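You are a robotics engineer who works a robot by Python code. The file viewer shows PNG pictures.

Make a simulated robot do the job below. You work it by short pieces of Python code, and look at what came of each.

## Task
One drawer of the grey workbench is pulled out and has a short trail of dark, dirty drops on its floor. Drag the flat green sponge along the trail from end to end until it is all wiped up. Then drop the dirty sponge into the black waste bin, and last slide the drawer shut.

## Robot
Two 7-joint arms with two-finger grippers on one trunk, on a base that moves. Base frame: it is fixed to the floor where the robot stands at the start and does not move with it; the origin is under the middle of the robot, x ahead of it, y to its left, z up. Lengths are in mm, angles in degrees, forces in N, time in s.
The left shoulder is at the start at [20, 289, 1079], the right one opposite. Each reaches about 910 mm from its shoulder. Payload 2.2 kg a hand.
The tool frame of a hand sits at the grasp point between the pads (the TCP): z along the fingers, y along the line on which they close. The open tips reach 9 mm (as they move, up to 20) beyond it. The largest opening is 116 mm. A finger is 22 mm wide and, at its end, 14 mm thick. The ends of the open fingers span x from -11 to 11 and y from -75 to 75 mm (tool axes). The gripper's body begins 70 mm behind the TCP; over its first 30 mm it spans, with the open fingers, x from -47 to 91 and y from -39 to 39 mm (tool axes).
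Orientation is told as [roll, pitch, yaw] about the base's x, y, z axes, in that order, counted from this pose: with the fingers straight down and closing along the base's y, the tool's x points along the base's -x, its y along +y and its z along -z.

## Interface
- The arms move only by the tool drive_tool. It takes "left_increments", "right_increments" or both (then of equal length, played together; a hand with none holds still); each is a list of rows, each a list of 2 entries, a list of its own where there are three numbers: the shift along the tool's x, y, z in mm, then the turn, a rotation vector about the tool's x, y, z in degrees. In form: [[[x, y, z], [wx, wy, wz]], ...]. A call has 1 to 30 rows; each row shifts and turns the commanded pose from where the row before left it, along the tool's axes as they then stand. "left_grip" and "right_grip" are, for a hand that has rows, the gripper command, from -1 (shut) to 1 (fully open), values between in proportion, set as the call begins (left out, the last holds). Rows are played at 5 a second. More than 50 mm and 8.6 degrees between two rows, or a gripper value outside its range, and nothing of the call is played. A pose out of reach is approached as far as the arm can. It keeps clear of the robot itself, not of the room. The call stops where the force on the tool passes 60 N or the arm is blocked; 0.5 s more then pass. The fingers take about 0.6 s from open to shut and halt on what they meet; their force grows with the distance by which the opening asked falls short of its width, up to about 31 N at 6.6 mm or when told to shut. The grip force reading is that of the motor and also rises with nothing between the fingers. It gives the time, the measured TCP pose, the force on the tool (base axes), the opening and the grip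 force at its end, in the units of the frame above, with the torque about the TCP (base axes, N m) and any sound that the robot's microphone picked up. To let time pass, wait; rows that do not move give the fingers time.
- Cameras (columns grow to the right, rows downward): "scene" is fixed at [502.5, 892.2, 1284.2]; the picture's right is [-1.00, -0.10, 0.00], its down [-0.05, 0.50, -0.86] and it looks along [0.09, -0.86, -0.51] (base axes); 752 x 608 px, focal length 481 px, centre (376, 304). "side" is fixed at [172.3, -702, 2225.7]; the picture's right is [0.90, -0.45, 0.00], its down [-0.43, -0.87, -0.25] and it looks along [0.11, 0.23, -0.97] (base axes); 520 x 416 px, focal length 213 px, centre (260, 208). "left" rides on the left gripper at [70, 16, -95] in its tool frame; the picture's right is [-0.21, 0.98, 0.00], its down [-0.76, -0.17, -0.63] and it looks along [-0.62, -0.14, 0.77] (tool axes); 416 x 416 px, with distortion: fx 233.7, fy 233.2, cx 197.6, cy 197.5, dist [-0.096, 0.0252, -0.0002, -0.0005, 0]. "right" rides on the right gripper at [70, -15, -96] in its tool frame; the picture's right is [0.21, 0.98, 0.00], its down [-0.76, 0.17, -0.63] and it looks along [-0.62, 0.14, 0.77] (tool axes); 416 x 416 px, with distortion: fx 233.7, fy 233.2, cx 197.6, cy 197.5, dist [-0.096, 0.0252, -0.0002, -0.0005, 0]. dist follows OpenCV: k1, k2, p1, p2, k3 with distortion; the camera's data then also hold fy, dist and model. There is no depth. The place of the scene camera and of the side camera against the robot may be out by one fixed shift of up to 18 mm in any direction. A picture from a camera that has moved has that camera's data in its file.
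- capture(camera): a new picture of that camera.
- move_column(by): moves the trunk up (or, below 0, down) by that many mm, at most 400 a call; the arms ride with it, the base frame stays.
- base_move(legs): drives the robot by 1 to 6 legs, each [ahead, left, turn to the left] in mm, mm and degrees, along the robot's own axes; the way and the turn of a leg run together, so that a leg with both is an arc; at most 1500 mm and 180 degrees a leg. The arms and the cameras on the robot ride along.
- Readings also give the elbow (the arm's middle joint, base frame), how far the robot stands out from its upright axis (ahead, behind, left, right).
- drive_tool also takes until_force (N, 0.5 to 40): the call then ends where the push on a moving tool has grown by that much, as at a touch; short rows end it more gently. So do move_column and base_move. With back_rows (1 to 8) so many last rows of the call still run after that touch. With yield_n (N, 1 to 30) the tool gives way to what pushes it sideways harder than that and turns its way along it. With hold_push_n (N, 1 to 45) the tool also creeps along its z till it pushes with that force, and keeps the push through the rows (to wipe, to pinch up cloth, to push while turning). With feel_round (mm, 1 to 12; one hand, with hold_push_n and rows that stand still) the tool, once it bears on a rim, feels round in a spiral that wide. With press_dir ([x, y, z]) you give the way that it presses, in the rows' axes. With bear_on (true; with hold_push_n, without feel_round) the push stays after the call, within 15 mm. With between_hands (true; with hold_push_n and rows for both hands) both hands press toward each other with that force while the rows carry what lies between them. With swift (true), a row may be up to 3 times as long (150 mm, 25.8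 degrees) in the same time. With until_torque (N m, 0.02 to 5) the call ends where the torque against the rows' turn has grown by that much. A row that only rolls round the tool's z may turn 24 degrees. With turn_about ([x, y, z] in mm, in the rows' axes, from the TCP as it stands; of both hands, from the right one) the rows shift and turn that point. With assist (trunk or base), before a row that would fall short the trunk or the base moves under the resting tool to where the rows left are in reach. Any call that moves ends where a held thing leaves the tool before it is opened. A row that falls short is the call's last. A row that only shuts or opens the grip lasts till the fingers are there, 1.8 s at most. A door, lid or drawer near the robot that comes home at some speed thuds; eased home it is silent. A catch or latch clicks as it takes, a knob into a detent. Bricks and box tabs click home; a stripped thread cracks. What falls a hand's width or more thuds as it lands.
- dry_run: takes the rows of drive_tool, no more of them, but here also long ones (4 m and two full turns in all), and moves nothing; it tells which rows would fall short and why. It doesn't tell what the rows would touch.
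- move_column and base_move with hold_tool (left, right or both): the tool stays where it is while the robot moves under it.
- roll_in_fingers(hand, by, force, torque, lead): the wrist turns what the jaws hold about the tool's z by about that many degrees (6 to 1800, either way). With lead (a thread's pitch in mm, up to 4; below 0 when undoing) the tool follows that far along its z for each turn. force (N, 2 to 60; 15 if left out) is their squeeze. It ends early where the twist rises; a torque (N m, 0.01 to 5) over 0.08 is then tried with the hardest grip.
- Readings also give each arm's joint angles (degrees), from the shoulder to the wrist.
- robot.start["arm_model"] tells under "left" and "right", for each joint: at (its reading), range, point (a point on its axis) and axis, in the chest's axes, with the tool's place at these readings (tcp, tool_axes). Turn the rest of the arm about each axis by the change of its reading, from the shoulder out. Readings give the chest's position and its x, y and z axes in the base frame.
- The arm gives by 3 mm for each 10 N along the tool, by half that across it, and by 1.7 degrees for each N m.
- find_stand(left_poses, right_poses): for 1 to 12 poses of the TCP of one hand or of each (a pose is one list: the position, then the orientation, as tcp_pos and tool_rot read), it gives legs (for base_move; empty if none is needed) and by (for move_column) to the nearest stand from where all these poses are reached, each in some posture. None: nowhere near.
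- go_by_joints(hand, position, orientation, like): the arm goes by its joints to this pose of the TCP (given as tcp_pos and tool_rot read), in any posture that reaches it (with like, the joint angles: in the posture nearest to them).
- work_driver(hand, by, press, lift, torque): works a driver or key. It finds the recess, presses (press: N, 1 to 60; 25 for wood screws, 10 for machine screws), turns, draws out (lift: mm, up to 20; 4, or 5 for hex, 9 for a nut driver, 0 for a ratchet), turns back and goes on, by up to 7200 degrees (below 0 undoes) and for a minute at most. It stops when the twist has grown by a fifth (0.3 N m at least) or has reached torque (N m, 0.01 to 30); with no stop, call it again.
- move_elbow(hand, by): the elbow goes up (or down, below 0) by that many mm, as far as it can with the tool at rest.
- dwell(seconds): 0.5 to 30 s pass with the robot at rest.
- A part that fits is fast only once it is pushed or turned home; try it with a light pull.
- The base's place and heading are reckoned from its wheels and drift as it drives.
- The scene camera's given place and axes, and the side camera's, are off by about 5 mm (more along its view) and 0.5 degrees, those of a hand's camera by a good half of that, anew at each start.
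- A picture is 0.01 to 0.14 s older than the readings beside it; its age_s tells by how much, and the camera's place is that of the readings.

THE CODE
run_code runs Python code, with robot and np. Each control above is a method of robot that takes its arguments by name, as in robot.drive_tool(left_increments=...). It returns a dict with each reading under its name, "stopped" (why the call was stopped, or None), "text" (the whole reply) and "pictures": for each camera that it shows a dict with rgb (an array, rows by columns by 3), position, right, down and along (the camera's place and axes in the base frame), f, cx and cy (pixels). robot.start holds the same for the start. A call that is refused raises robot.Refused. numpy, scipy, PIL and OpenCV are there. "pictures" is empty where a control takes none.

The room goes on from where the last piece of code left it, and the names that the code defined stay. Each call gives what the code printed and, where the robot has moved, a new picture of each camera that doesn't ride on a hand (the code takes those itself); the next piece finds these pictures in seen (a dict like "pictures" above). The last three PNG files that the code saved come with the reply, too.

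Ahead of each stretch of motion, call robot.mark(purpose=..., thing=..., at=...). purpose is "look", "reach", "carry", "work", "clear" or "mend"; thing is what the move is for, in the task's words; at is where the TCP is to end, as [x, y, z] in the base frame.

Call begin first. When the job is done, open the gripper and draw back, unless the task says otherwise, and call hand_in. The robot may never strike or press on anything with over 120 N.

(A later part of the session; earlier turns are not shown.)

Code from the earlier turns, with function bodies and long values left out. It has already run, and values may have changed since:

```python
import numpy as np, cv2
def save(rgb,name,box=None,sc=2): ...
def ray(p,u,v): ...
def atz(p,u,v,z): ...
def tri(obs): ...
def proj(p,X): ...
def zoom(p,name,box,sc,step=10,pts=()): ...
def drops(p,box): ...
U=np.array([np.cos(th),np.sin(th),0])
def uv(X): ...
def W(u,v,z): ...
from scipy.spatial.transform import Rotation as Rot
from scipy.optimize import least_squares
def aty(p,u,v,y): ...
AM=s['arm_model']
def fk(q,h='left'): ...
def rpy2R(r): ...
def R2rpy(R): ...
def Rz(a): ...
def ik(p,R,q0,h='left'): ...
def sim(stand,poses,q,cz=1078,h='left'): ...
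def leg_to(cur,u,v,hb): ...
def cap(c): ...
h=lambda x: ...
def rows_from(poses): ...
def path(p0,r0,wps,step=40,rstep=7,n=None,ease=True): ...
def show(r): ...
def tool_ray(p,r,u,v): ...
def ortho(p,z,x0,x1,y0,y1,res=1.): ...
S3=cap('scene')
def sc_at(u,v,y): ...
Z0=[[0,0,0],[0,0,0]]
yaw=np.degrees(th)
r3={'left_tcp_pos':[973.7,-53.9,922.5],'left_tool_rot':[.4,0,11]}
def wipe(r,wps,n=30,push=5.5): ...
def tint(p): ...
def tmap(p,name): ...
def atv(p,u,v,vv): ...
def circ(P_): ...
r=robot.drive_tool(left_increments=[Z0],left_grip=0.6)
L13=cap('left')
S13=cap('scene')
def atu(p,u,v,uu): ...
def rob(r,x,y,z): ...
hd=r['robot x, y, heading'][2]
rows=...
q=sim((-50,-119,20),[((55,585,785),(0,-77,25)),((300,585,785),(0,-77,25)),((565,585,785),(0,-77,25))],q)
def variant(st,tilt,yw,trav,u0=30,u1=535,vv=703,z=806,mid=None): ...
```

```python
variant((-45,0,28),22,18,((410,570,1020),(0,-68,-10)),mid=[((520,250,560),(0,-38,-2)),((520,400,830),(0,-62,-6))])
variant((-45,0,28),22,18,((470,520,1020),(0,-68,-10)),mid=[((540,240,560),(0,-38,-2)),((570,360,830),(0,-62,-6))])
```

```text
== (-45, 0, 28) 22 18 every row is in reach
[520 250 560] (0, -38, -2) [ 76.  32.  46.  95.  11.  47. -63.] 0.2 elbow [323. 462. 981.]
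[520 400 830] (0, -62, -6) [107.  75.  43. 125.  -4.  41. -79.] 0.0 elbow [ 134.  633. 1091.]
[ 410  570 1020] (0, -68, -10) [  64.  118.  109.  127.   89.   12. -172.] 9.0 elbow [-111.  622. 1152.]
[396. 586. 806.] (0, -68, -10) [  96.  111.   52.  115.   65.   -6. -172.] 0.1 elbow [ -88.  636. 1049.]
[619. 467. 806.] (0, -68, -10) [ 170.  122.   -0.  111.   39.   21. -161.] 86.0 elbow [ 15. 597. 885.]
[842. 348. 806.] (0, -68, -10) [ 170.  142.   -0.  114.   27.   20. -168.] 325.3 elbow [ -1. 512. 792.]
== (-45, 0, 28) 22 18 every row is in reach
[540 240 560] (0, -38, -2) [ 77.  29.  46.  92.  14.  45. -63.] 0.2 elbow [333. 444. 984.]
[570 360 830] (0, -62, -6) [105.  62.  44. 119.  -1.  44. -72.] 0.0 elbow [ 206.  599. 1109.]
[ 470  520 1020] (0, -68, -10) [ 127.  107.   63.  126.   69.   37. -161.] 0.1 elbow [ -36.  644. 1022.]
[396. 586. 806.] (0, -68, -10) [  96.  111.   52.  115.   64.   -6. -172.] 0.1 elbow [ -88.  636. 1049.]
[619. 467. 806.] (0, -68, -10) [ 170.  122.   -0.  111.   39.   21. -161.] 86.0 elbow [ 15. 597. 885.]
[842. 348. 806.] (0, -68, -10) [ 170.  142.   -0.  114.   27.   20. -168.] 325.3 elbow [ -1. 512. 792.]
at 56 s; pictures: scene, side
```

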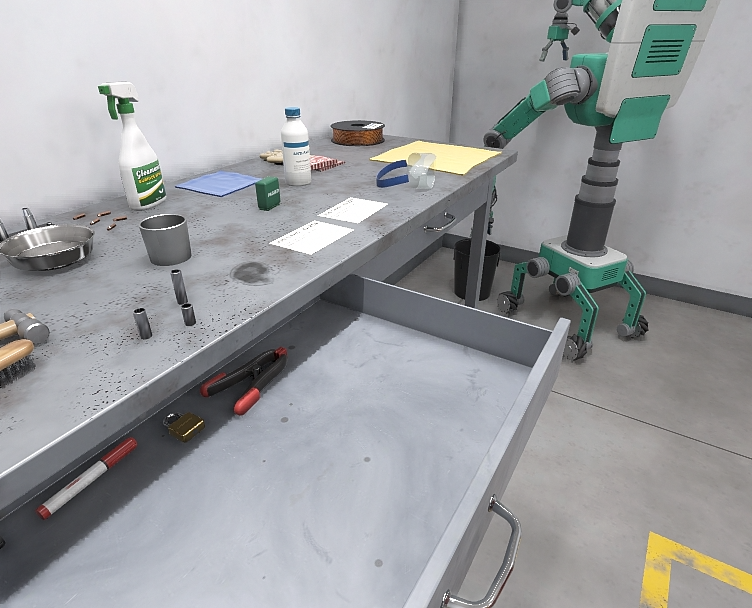

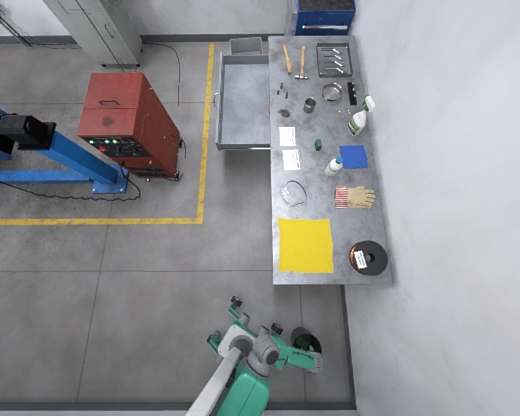

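```python
qa=np.array(r['left_joint angles']);ch=np.array([4,0,1079.])
tp=np.array([440,545,1020.]);Rtp=rpy2R((0,-68,-10))
qb,e=ik(tp-ch,Rtp,np.array([150,55,0,122,-50,35,-25.]));print(qb.round(),e)
for t in np.linspace(0,1,11):
    p,R_,pts=fk(qa+(qb-qa)*t);p0=fk(qa)[0];dl=(tp-ch-p0);dl/=np.linalg.norm(dl);dev=np.linalg.norm((p-p0)-dl*((p-p0)@dl))
    print(round(t,1),(p+ch).round(),uv(rob(r,*(p+ch))).round(),R2rpy(R_).round(),'dev',round(dev),'elbow',uv(rob(r,*(pts[3]+ch))).round())
_=sim((-45,0,28),[((30,703,810),(0,-68,18)),((300,703,810),(0,-68,18)),((540,703,810),(0,-68,18))],qb)
```

```text
[170.  29. -46. 127. -76.  48.  23.] 0.10254332818894325
0.0 [460. 222. 351.] [  838. -1220.   352.] [-0. -5. -1.] dev 0 elbow [  753. -1072.   859.]
0.1 [536. 294. 420.] [  940. -1197.   420.] [ 11. -12.  -8.] dev 86 elbow [  793. -1075.   919.]
0.2 [603. 367. 506.] [ 1036. -1169.   506.] [ 24. -19. -15.] dev 161 elbow [  822. -1070.   985.]
0.3 [653. 435. 605.] [ 1114. -1137.   605.] [ 35. -26. -23.] dev 218 elbow [  839. -1059.  1055.]
0.4 [681. 493. 708.] [ 1168. -1101.   708.] [ 45. -32. -30.] dev 250 elbow [  843. -1040.  1124.]
0.5 [684. 540. 805.] [ 1194. -1063.   805.] [ 52. -37. -38.] dev 255 elbow [  835. -1014.  1191.]
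0.6 [664. 574. 888.] [ 1194. -1023.   888.] [ 56. -43. -44.] dev 236 elbow [ 816. -981. 1251.]
0.7 [623. 594. 950.] [1169. -985.  950.] [ 55. -49. -46.] dev 196 elbow [ 786. -943. 1302.]
0.8 [568. 597. 990.] [1124. -954.  990.] [ 49. -56. -44.] dev 141 elbow [ 748. -901. 1341.]
0.9 [ 505.  582. 1012.] [1062. -935. 1012.] [ 32. -63. -34.] dev 75 elbow [ 705. -856. 1368.]
1.0 [ 440.  545. 1020.] [ 987. -933. 1020.] [  0. -68. -10.] dev 0 elbow [ 659. -810. 1381.]
(30, 703, 810) (0, -68, 18) [150.  59. -42. 115. -76.  55.  -1.] 0.0 elbow [-223.  596. 1215.]
(300, 703, 810) (0, -68, 18) [117.  41.   6.  97. -45.  41.  -7.] 0.0 elbow [ -48.  593. 1178.]
(540, 703, 810) (0, -68, 18) [ 91.  18.  28.  43. -54.  14.  16.] 0.1 elbow [  98.  515. 1062.]
at 56 s; pictures: none, as the robot has not moved
```

```python
lo,hi=np.array(AM['left']['range']).T
def ik_el(p,R,ez,q0):
    def f(q):
        P_,R_,pts=fk(q);return np.r_[P_-p,300*Rot.from_matrix(R_@R.T).as_rotvec(),.3*(pts[3][2]+1079-ez)]
    x=least_squares(f,q0,bounds=(lo,hi));return x.x,np.linalg.norm(x.fun)
for tp in (np.array([440,545,1020.]),np.array([520,480,1010.])):
  for ez in (1120,1200,1270,1330):
    qb,e=ik_el(tp-ch,Rtp,ez,np.array([140,65,20,120,-20,30,-60.]))
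    tr=[fk(qa+(qb-qa)*t) for t in np.linspace(0,1,21)];p0=tr[0][0];dl=(tp-ch-p0);dl/=np.linalg.norm(dl)
    print(tp,ez,qb.round(),round(e,1),'dev',round(max(np.linalg.norm((p-p0)-dl*((p-p0)@dl)) for p,_,_ in tr)),'max u',max(uv(rob(r,*(p+ch)))[0] for p,_,_ in tr))
rows=path(r['left_tcp_pos'],r['left_tool_rot'],[(rob(r,520,250,560),(0,-30,hd-2)),(rob(r,550,360,830),(0,-55,hd-6)),(rob(r,520,480,1010),(0,-68,hd-10))],step=42)
print(len(rows),robot.dry_run(left_increments=rows))
```

```text
[ 440.  545. 1020.] 1120 [170.  35. -44. 124. -76.  46.  19.] 75.2 dev 260 max u 1203.8
[ 440.  545. 1020.] 1200 [170.  33. -45. 125. -76.  47.  20.] 52.3 dev 258 max u 1201.8
[ 440.  545. 1020.] 1270 [170.  31. -45. 126. -76.  47.  21.] 32.1 dev 257 max u 1200.1
[ 440.  545. 1020.] 1330 [170.  30. -45. 126. -76.  47.  22.] 14.8 dev 256 max u 1198.6
[ 520.  480. 1010.] 1120 [  35.   98.  142.  124.   46.   25. -128.] 0.0 dev 76 max u 1039.5
[ 520.  480. 1010.] 1200 [170.  56. -14. 123. -27.  20. -36.] 29.5 dev 209 max u 1167.9
[ 520.  480. 1010.] 1270 [170.  48. -19. 124. -43.  24. -16.] 13.5 dev 208 max u 1170.5
[ 520.  480. 1010.] 1330 [169.  43. -22. 124. -49.  27.  -5.] 0.0 dev 206 max u 1169.9
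18 {'stopped': None, 'text': 'every row is in reach', 'every row is in reach': '', 'pictures': {}}
at 56 s; pictures: scene, side
```

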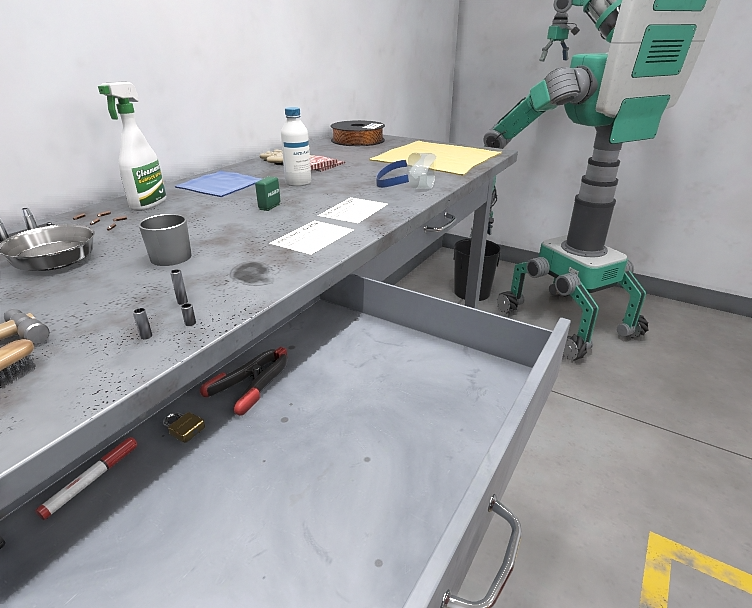

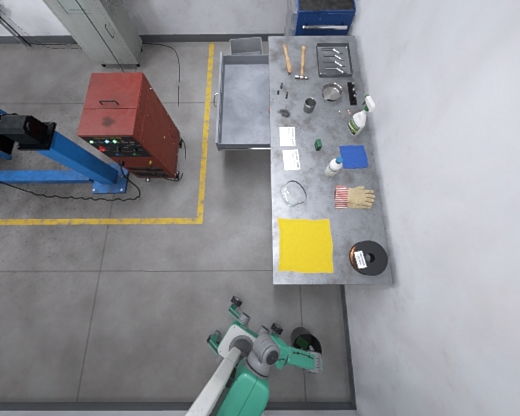

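```python
w=[((500,260,560),(0,-25,-2)),((510,370,820),(0,-48,-6)),((470,500,1010),(0,-60,-10))]
variant((-45,0,28),22,18,w[-1],mid=w[:-1])
rows=path(r['left_tcp_pos'],r['left_tool_rot'],[(rob(r,*p),(o[0],o[1],o[2]+hd)) for p,o in w],step=42)
d=robot.dry_run(left_increments=rows);assert 'every row is in reach' in d['text'],d['text']
robot.mark(purpose='clear',thing='black waste bin',at=rob(r,*w[-1][0]).tolist())
r=robot.drive_tool(left_increments=rows,left_grip=-1);show(r);print(uv(r['left_tcp_pos']),uv(r['left_elbow']),r['stands out'])
```

```text
== (-45, 0, 28) 22 18 every row is in reach
[500 260 560] (0, -25, -2) [ 85.  28.  37.  96.  32.  38. -70.] 0.1 elbow [ 342.  444. 1024.]
[510 370 820] (0, -48, -6) [122.  63.  29. 126.  19.  41. -83.] 0.0 elbow [ 185.  604. 1152.]
[ 470  500 1010] (0, -60, -10) [ 156.  108.   42.  127.   69.   55. -162.] 0.1 elbow [  0. 640. 986.]
[396. 586. 806.] (0, -68, -10) [  96.  111.   52.  115.   64.   -6. -172.] 0.1 elbow [ -88.  636. 1048.]
[619. 467. 806.] (0, -68, -10) [ 170.  122.   -0.  111.   39.   21. -161.] 86.0 elbow [ 15. 597. 885.]
[842. 348. 806.] (0, -68, -10) [ 170.  142.   -0.  114.   27.   20. -168.] 325.3 elbow [ -1. 512. 792.]
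stopped None
time_s 61.3
left_tcp_pos [447.2, -1326.6, 1009.5]
left_tool_rot [-0.3, -60.1, -67.2]
left_contact_force [0.5, -0.3, 0.3]
left_torque [0.01, 0.02, -0.01]
left_width 0.2
left_gripper_force 23.8
left_joint angles [170.0, 26.9, -33.5, 127.9, -69.6, 32.1, 22.2]
left_elbow [221.6, -1030.2, 1385.7]
robot x, y, heading [-227.6, -1197.5, -57.4]
chest position [-222.3, -1198.0, 1079.0]
[ 991.3 -988.5 1009.5] [ 657.3 -823.7 1385.7] [498.0, 310.0, 587.0, 349.0]
at 61 s; pictures: scene, side
```

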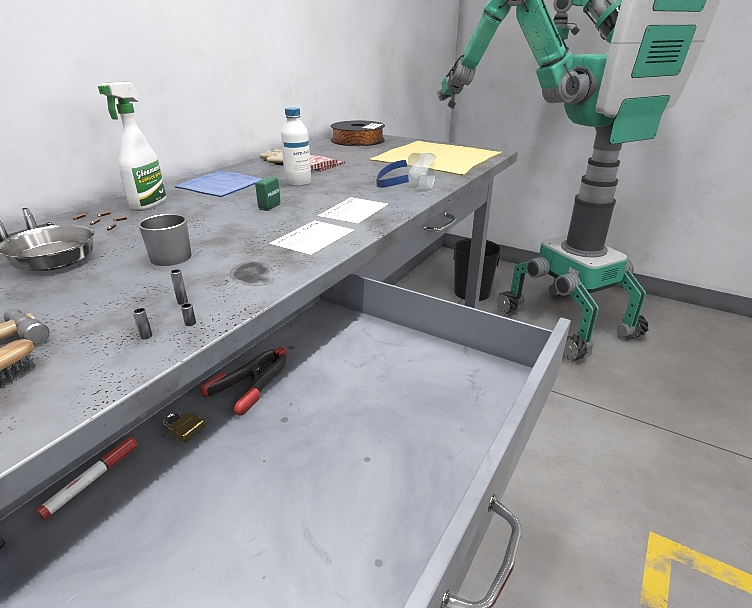

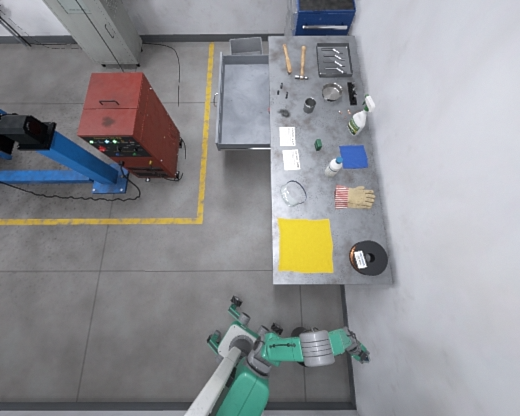

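```python
l1,c=leg_to(r['robot x, y, heading'],50,-1000,-10);l2,c=leg_to(c,-45,0,28);print(l1,l2)
robot.mark(purpose='reach',thing='drawer',at=W(70,703,810).tolist())
r=robot.base_move(legs=[l1,l2]);show(r);print(uv([*r['robot x, y, heading'][:2],0]),uv(r['left_tcp_pos']))
L14=cap('left');R14=cap('right');S14=cap('scene')
zoom(L14,'l.png',(0,0,416,320),2.5,20);zoom(R14,'r.png',(0,0,416,320),2.5,20);t=tmap(S14,'b.png')
```

```text
[-324.45018566961005, 65.1187022254, 20.949999999999996] [63.766361642134534, 1021.1626585838919, 38.0]
stopped None
time_s 68.5
left_tcp_pos [376.1, 541.7, 1010.1]
left_tool_rot [0.8, -59.9, -8.0]
left_contact_force [0.6, -0.4, -0.3]
left_torque [-0.01, 0.01, 0.0]
left_width 0.2
left_gripper_force 23.9
left_joint angles [169.8, 26.2, -33.3, 128.3, -68.6, 32.3, 21.3]
left_elbow [6.9, 494.1, 1389.9]
robot x, y, heading [-73.3, 23.7, 2.9]
chest position [-67.7, 27.7, 1080.2]
[-76.2 -11.4   0. ] [  95.4  652.5 1010.1]
at 69 s; pictures: scene, side, l.png, r.png, b.png
```

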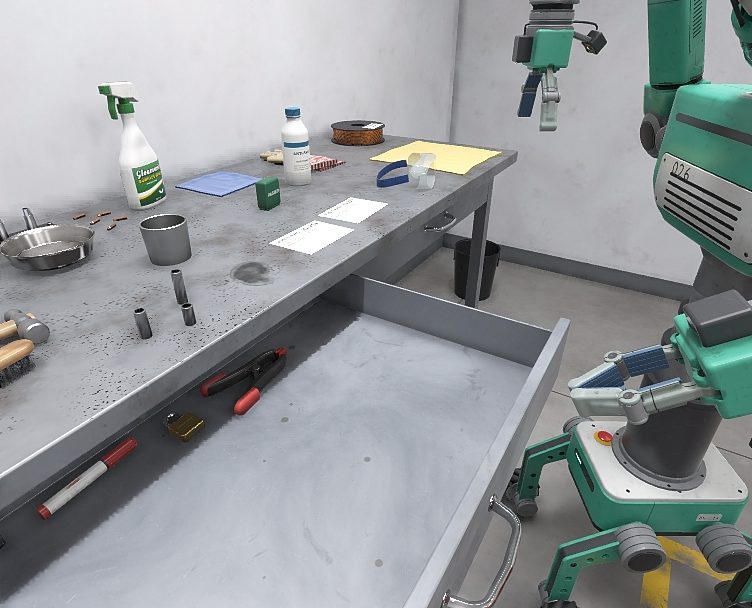

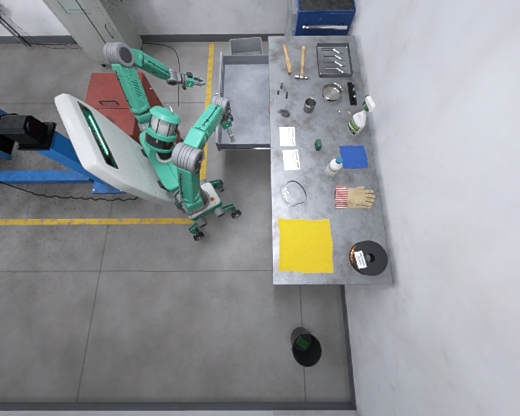

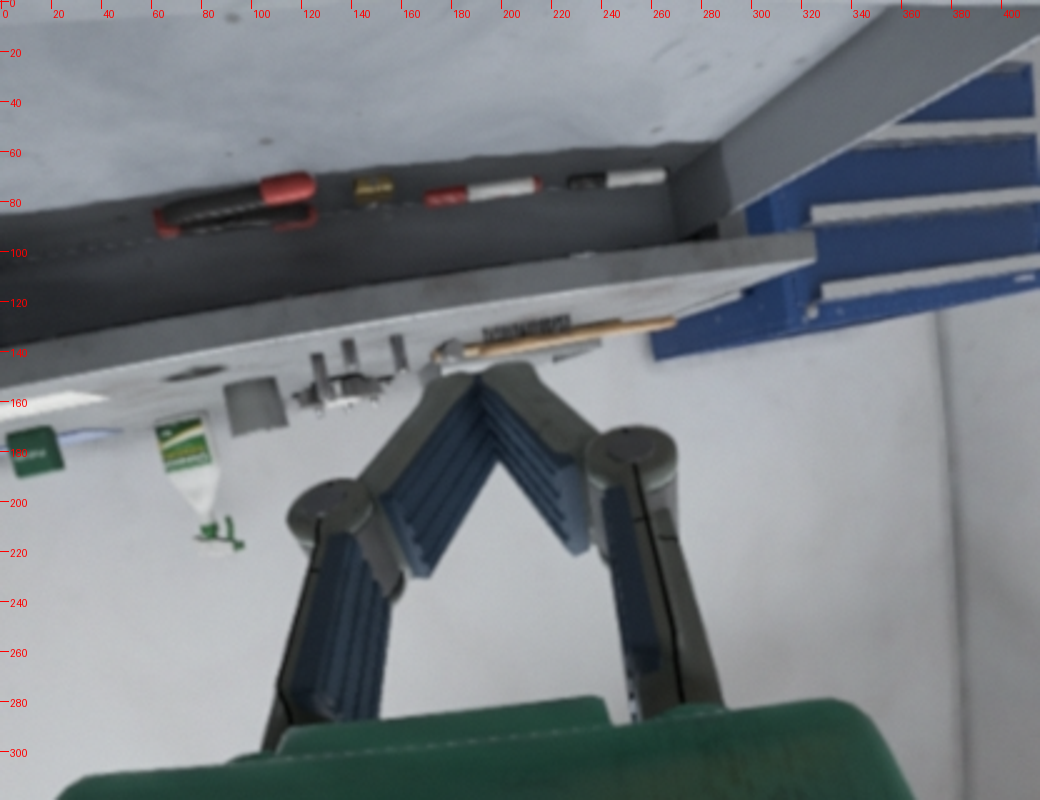

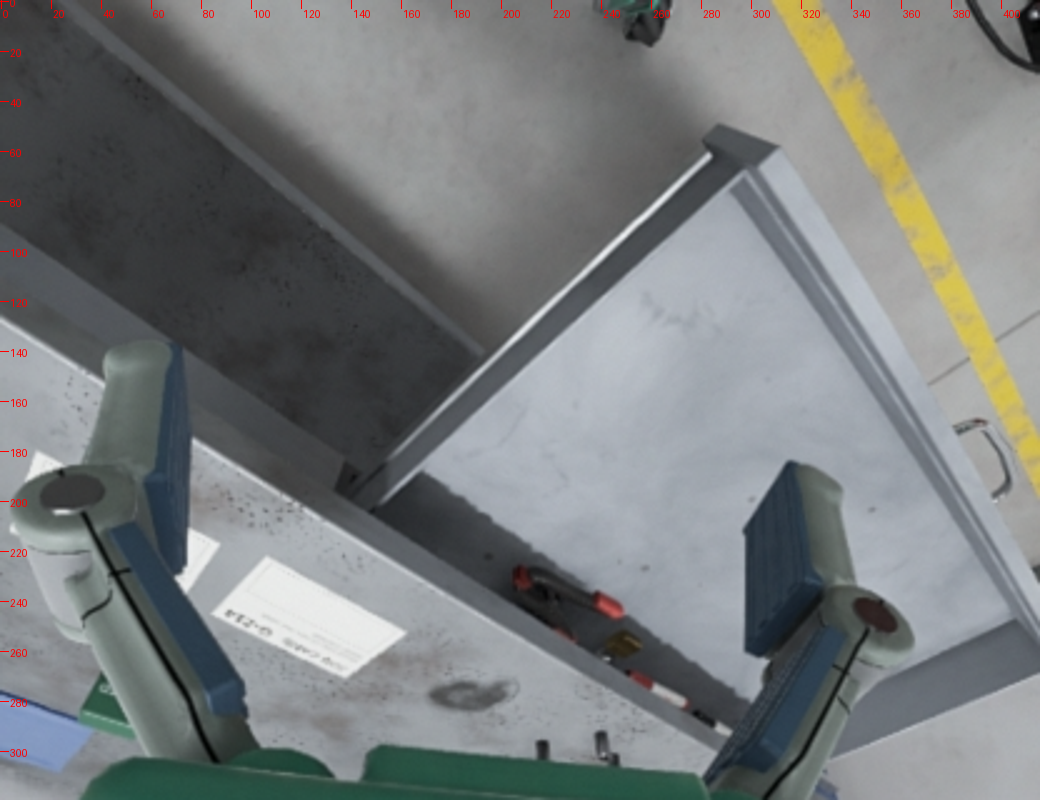

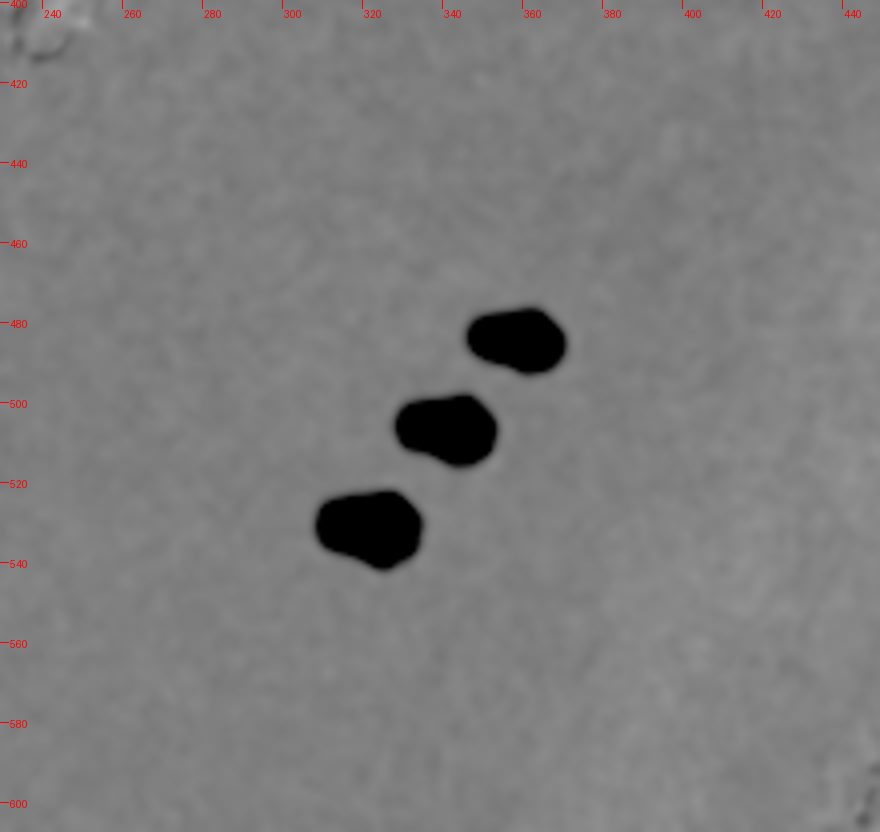

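```python
Sd14=cap('side');Rt=rpy2R(r['left_tool_rot']);T=np.array(r['left_tcp_pos']);tip=T+Rt@[0,0,15]
print('tip reading',uv(tip),proj(S14,tip),proj(Sd14,tip))
o,d=ray(S14,571,394);print('tip seen at same z',uv(o+d*(tip[2]+3-o[2])/d[2]))
print('R: front top outer',uv(atz(R14,311,58,855)),uv(atz(R14,415,226,855)),'handle',uv(atz(R14,293,170,803)),uv(atz(R14,393,170,803)),uv(atz(R14,403.5,190,803)))
print('R: bench edge',uv(atz(R14,0,127,901)),uv(atz(R14,286,301,901)))
print('spots R',[uv(atz(R14,u,v,746)) for u,v in [(258,226),(348,203),(300,198)]],'scene',[uv(atz(S14,u,v,746)) for u,v in [(284,419),(378,562.5),(366.5,459)]])
print('spots L',[uv(atz(L14,u,v,746)) for u,v in [(106,56),(93,7)]])
for tilt,yw,vv,u1 in [(22,18,703,545),(18,18,703,560),(8,12,600,590)]:
    o_=(0,-90+tilt,yaw+yw)
    poses=[(T,Rt)]+[(W(u,vv,810),rpy2R(o_)) for u in (35,300,u1-40,u1-20,u1)]
    print(tilt,yw,vv,u1,robot.dry_run(left_increments=rows_from(poses))['text'])
zoom(S14,'a.png',(540,320,700,450),6,10,[tip]);zoom(R14,'r.png',(350,140,416,230),9,10)
```

```text
tip reading [ 107.7  656.8 1002.6] [539.49410513 382.61066091] [208.71124734  85.49376867]
tip seen at same z [  79.6  661.5 1005.6]
R: front top outer [156.  274.8 855. ] [164.8 807.9 855. ] handle [297.1 462.2 803. ] [132.5 640.9 803. ] [135. 726. 803.]
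R: bench edge [540.8 -27.1 901. ] [565.1 782.6 901. ]
spots R [array([494.2, 600. , 746. ]), array([258.1, 725.6, 746. ]), array([344.5, 600.9, 746. ])] scene [array([472.7, 625.2, 746. ]), array([224.8, 744. , 746. ]), array([319.2, 623.4, 746. ])]
spots L [array([494.9, 602.6, 746. ]), array([346.2, 606.8, 746. ])]
22 18 703 545 left hand would fall short: row 5 (row 5: the arm is stretched; short by 10.0 mm and 0.0 degrees; the last pose is in reach with the trunk moved by -50.0 mm; with assist the robot looks for a place from which the rows are in reach)
18 18 703 560 left hand would fall short: row 4, 5 (row 4: the arm is stretched; short by 7.0 mm and 0.0 degrees; the last pose is in reach with the trunk moved by -100.0 mm; with assist the robot looks for a place from which the rows are in reach)
8 12 600 590 every row is in reach
at 69 s; pictures: scene, side, a.png, r.png
```

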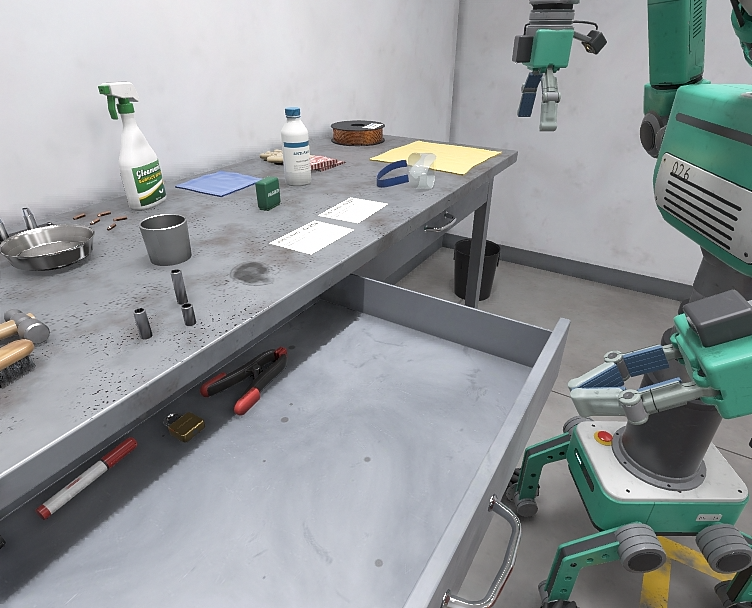

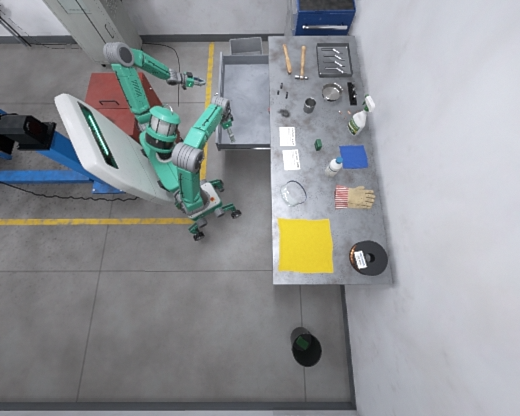

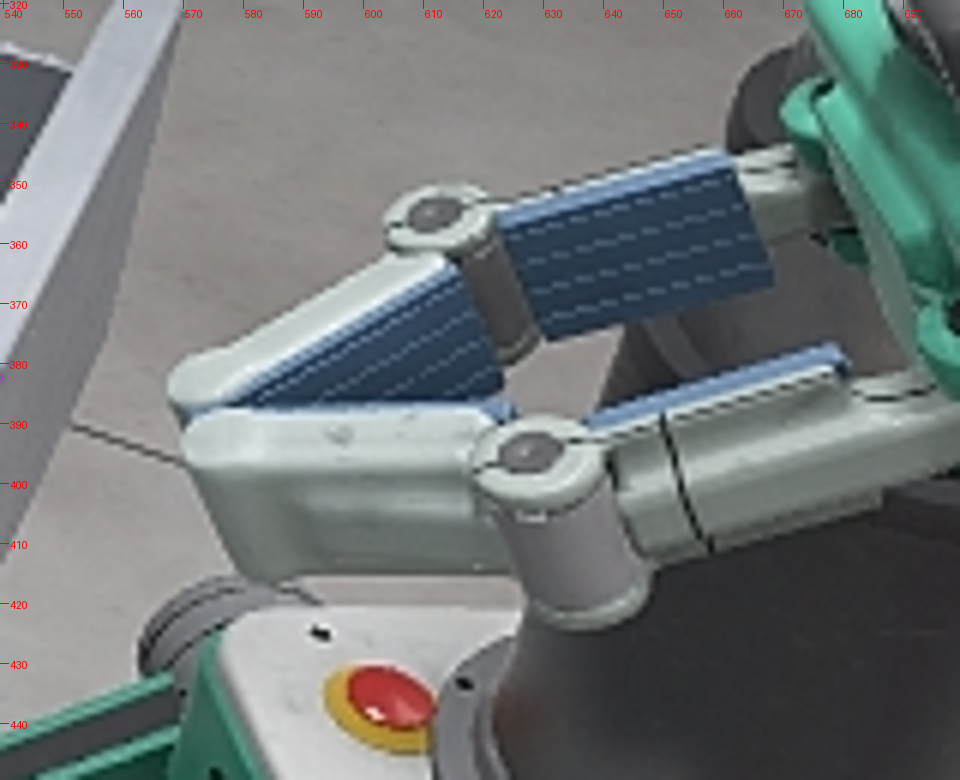

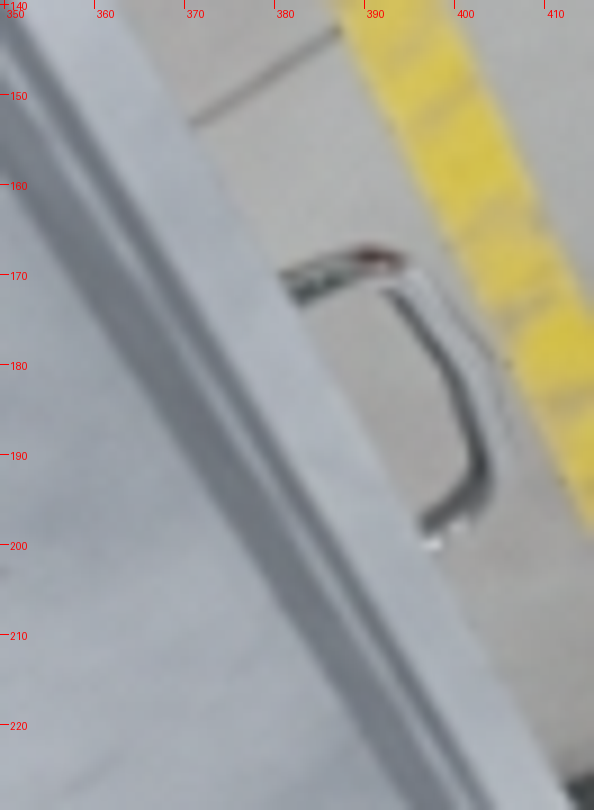

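```python
for tilt,yw,vv,zz in [(8,12,565,785),(10,15,560,785),(8,15,545,785)]:
    o_=(0,-90+tilt,yaw+yw)
    poses=[(T,Rt)]+[(W(u,vv-(u-145)*.024,zz),rpy2R(o_)) for u in (100,300,595,605,615,625)]
    print(tilt,yw,vv,robot.dry_run(left_increments=rows_from(poses))['text'])
for u,v in [(167.5,178),(163.5,161),(176,183)]:
    o,d=tool_ray(S3,r3,u,v);print('top side',(o+d*(15-o[1])/d[1]).round(1),(o+d*(39-o[1])/d[1]).round(1))
```

```text
8 12 565 left hand would fall short: row 4, 5, 6 (row 4: the arm is stretched; short by 6.0 mm and 0.0 degrees; the last pose is in reach with the trunk moved by -100.0 mm; with assist the robot looks for a place from which the rows are in reach)
10 15 560 left hand would fall short: row 5, 6 (row 5: the arm is stretched; short by 9.0 mm and 0.0 degrees; the last pose is in reach with the trunk moved by -50.0 mm; with assist the robot looks for a place from which the rows are in reach)
8 15 545 left hand would fall short: row 5, 6 (row 5: the arm is stretched; short by 5.0 mm and 0.0 degrees; the last pose is in reach with the trunk moved by -50.0 mm; with assist the robot looks for a place from which the rows are in reach)
top side [-48.2  15.  -88.5] [-40.3  39.  -94.8]
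top side [ -48.8   15.  -122.4] [ -40.9   39.  -127.9]
top side [-33.6  15.  -77.9] [-26.1  39.  -84.5]
at 69 s; pictures: scene, side
```

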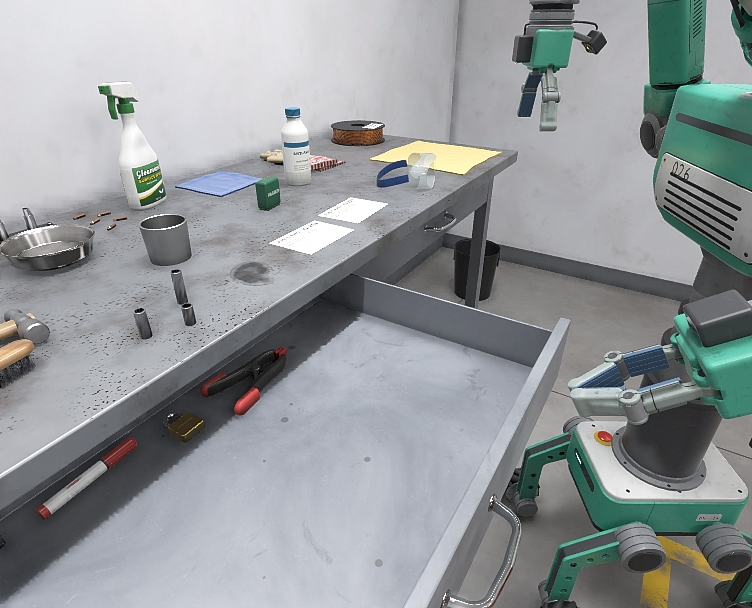

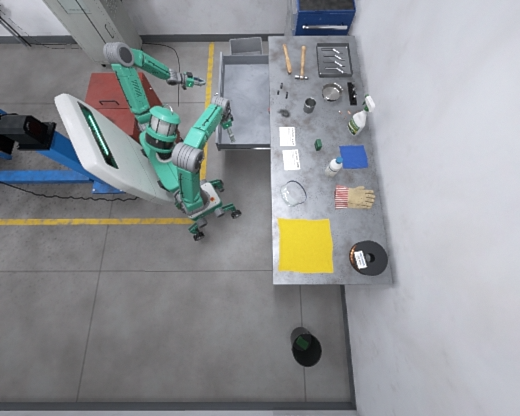

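```python
o_=(0,-82,yaw+15);vv=490;zz=800
line=lambda u:W(u,vv-(u-145)*.024,zz)
poses=[(T,Rt)]+[(line(u),rpy2R(o_)) for u in (120,300,605,615,628)]
d=robot.dry_run(left_increments=rows_from(poses));print(d['text'])
if 'every row is in reach' in d['text']:
    rows=path(T,r['left_tool_rot'],[(W(92,540,870),(0,-75,yaw+16)),(line(122),o_)],step=38)
    d=robot.dry_run(left_increments=rows);print(len(rows),d['text'])
    if 'every row is in reach' in d['text']:
        robot.mark(purpose='reach',thing='drawer',at=line(122).tolist())
        r=robot.drive_tool(left_increments=rows);show(r);print(uv(r['left_tcp_pos']))
        L15=cap('left');zoom(L15,'l.png',(0,0,416,320),2.5,20)
        R15=cap('right');zoom(R15,'r.png',(256,20,416,230),4,20)
```

```text
every row is in reach
8 every row is in reach
stopped None
time_s 71.1
left_tcp_pos [325.7, 387.8, 800.5]
left_tool_rot [0.4, -82.1, -11.5]
left_contact_force [-0.2, -0.2, -0.1]
left_torque [0.03, 0.03, 0.04]
left_width 0.2
left_gripper_force 24.2
left_joint angles [106.9, 42.6, 0.5, 134.3, -50.5, 92.2, -32.4]
left_elbow [185.1, 572.4, 1126.9]
robot x, y, heading [-73.3, 24.0, 2.9]
chest position [-67.2, 28.1, 1079.9]
[118.9 492.3 800.5]
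at 71 s; pictures: scene, side, l.png, r.png
```

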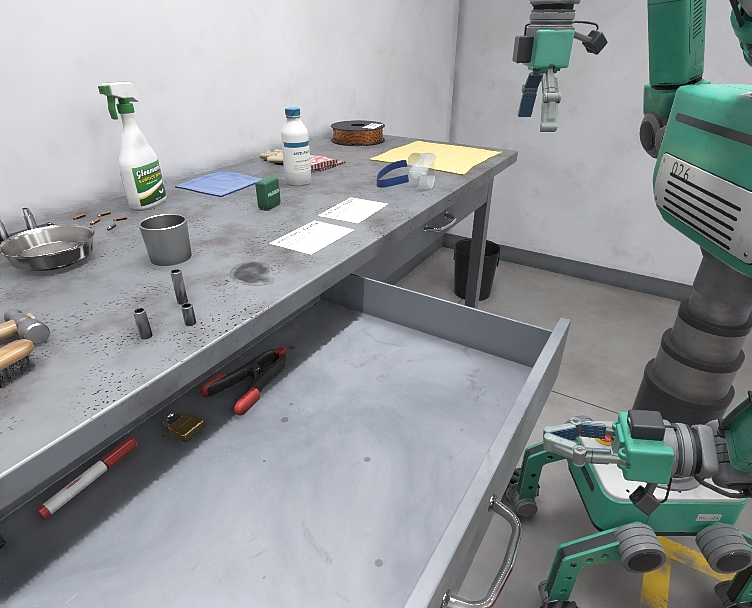

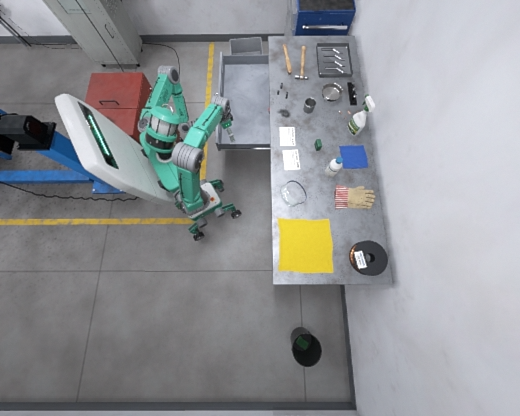

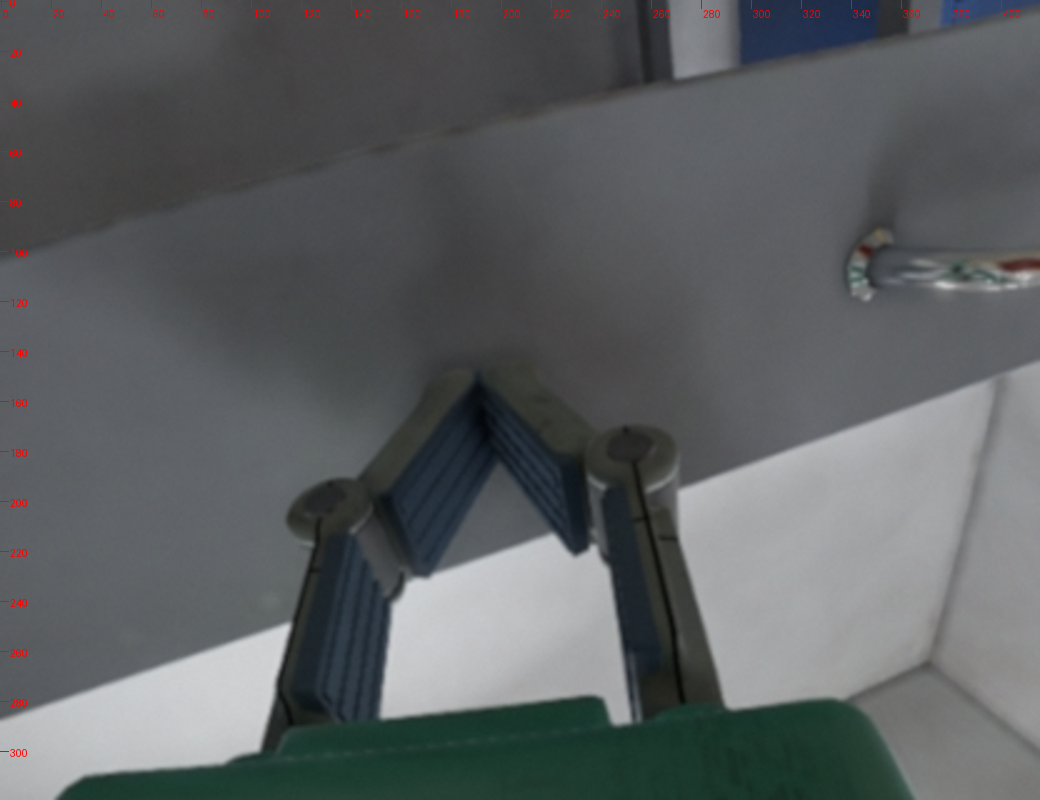

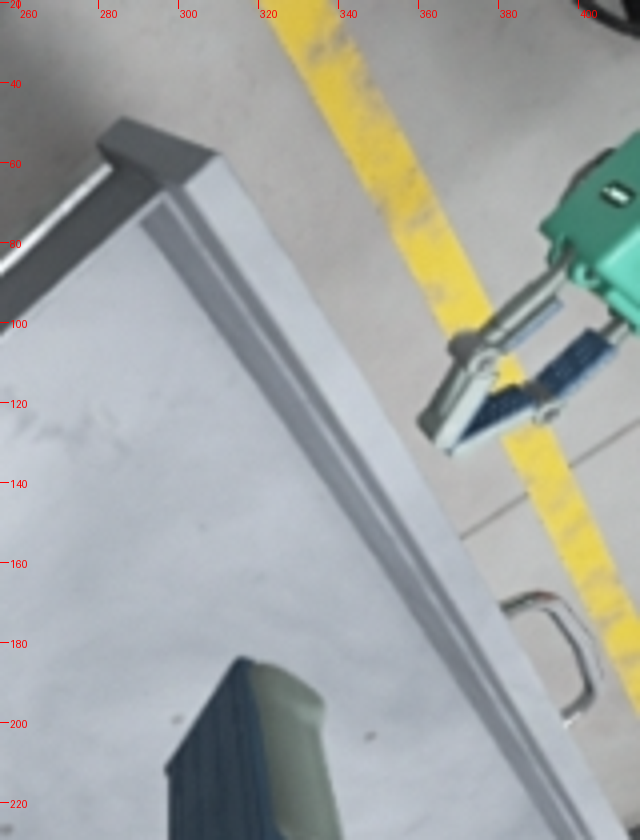

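```python
dirw=(line(500)-line(100));dirw/=np.linalg.norm(dirw)
dt=rpy2R(r['left_tool_rot']).T@dirw
steps=[7,7,6,6,6,7,10,13,16]+[20]*15+[17,13,9,5]
print(sum(steps),len(steps))
robot.mark(purpose='work',thing='drawer',at=line(605).tolist())
r=robot.drive_tool(left_increments=[[(dt*a).tolist(),[0,0,0]] for a in steps]);show(r);print(uv(r['left_tcp_pos']),r.get('heard'))
S16=cap('scene');zoom(S16,'a.png',(0,200,480,608),2.2,20)
L16=cap('left');zoom(L16,'l.png',(0,0,416,320),2.5,20)
```

```text
422 28
stopped None
time_s 77.0
left_tcp_pos [699.2, 188.9, 798.1]
left_tool_rot [-0.6, -82.3, -10.9]
left_contact_force [-2.4, 3.1, 1.9]
left_torque [0.0, -0.02, 0.01]
left_width 0.2
left_gripper_force 23.4
left_joint angles [93.3, 5.9, 31.0, 66.7, -15.7, 47.5, -23.5]
left_elbow [296.1, 355.2, 1074.1]
robot x, y, heading [-73.3, 24.0, 2.9]
chest position [-66.6, 27.4, 1079.0]
[541.9 480.6 798.1] None
at 77 s; pictures: scene, side, a.png, l.png
```

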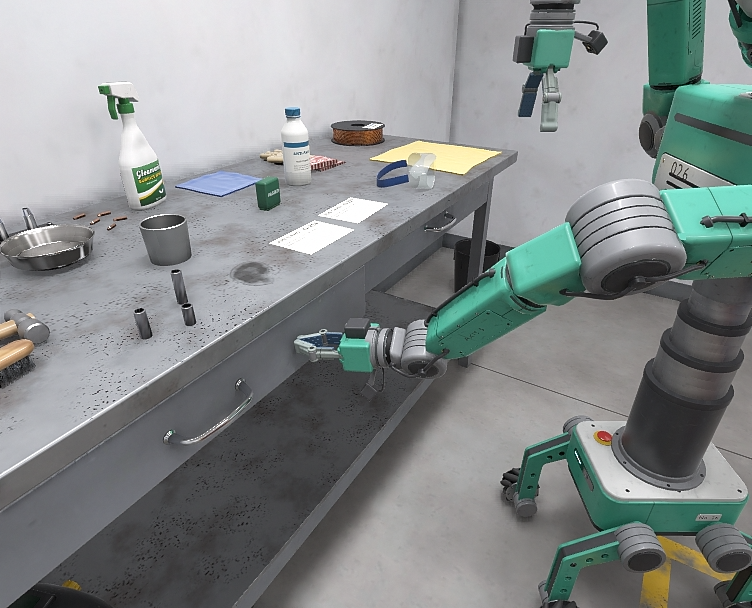

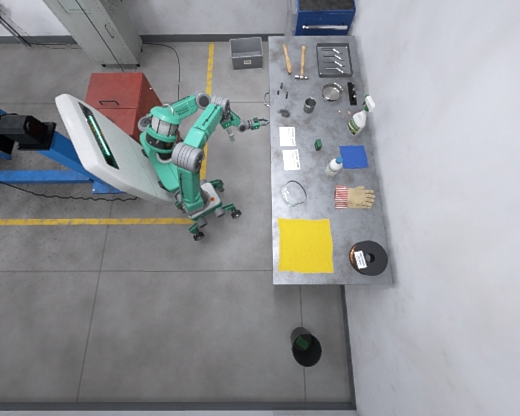

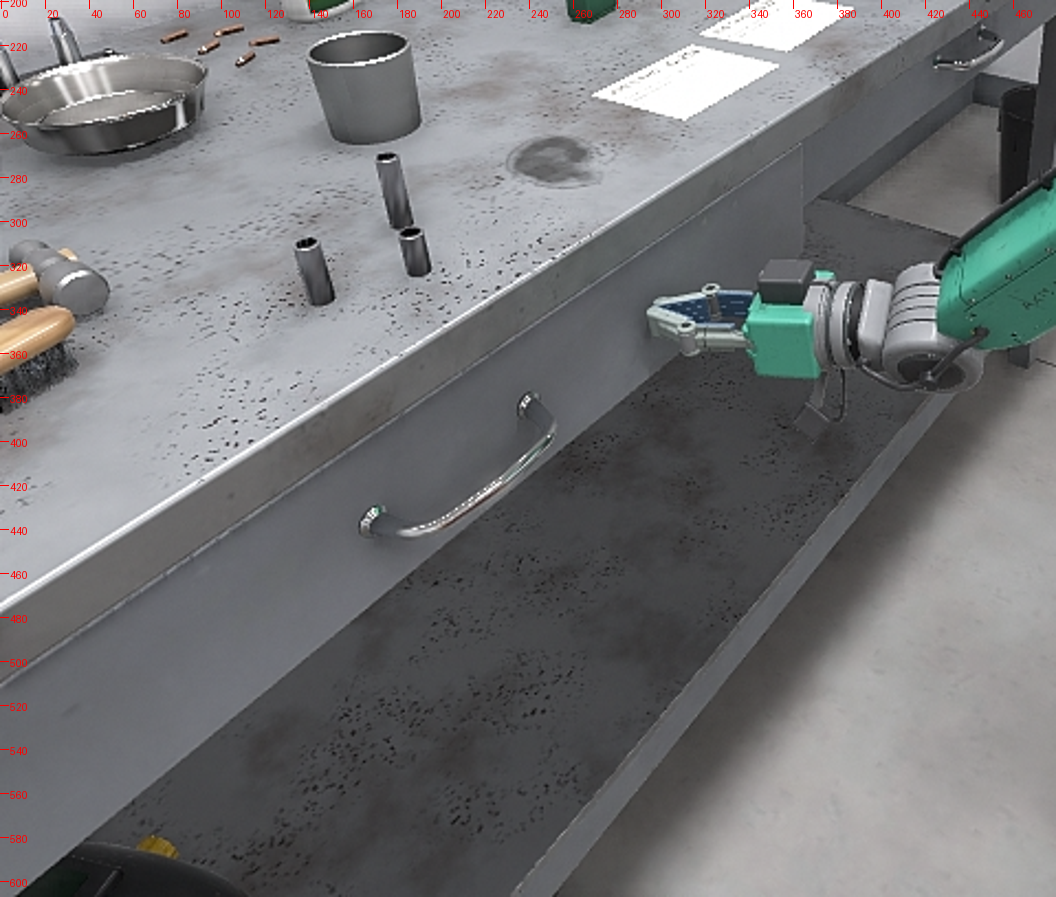

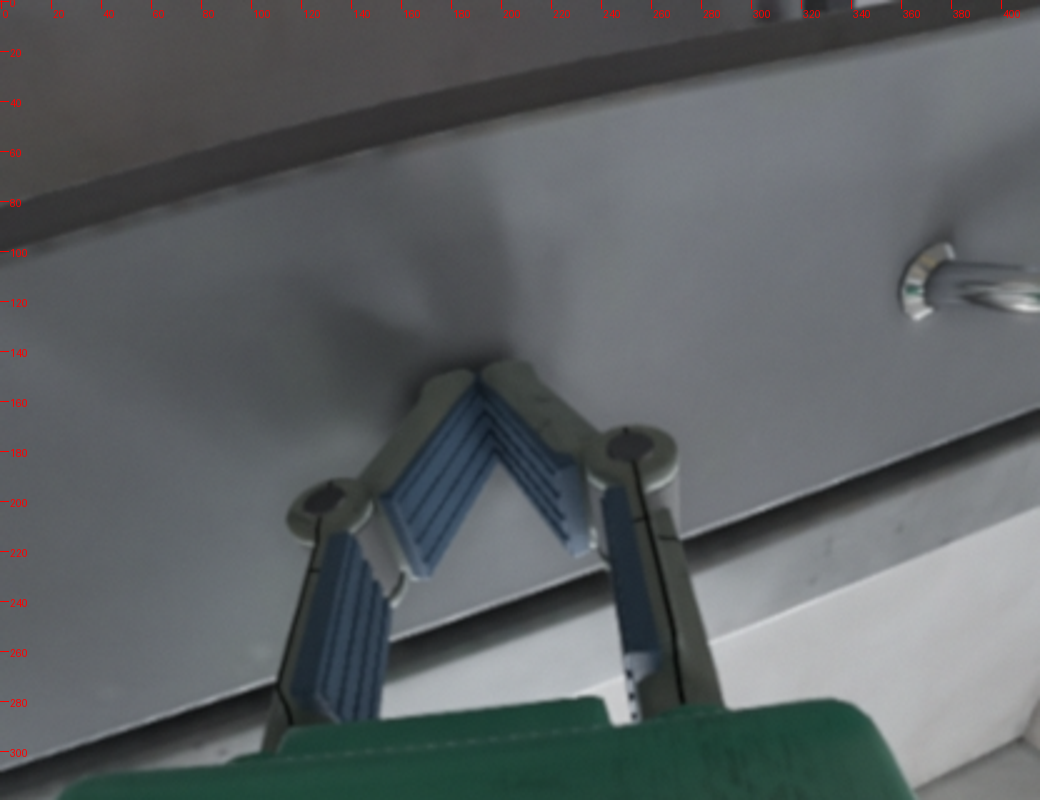

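```python
print('handle now',uv(atz(S16,239,384,802)),uv(atz(S16,167,437,802)))
dt=rpy2R(r['left_tool_rot']).T@dirw
r=robot.drive_tool(left_increments=[[(dt*a).tolist(),[0,0,0]] for a in [5]*9+[3]*12],until_force=15);show(r);print(uv(r['left_tcp_pos']),r.get('heard'))
S17=cap('scene');zoom(S17,'a.png',(100,180,500,460),2.8,20)
L17=cap('left');zoom(L17,'l.png',(0,0,416,320),2.5,20)
R17=cap('right');zoom(R17,'r.png',(0,80,320,320),3.3,20)
```

```text
handle now [538.7 645.9 802. ] [539.5 776.1 802. ]
stopped stopped in row 13 (left hand): the force on the tool changed by as much as was asked; the commanded pose now lies on the row's line, as far along as the tool got
time_s 80.1
left_tcp_pos [742.1, 166.6, 796.6]
left_tool_rot [-0.7, -82.2, -10.9]
left_contact_force [-5.2, 2.6, 1.9]
left_torque [-0.02, -0.1, -0.02]
left_width 0.2
left_gripper_force 23.7
left_joint angles [87.6, -0.1, 31.5, 49.1, -15.6, 37.9, -21.4]
left_elbow [299.5, 315.1, 1039.3]
robot x, y, heading [-73.3, 23.9, 2.9]
chest position [-66.9, 27.3, 1079.0]
[590.2 479.7 796.6] click
at 80 s; pictures: scene, side, a.png, l.png, r.png
```

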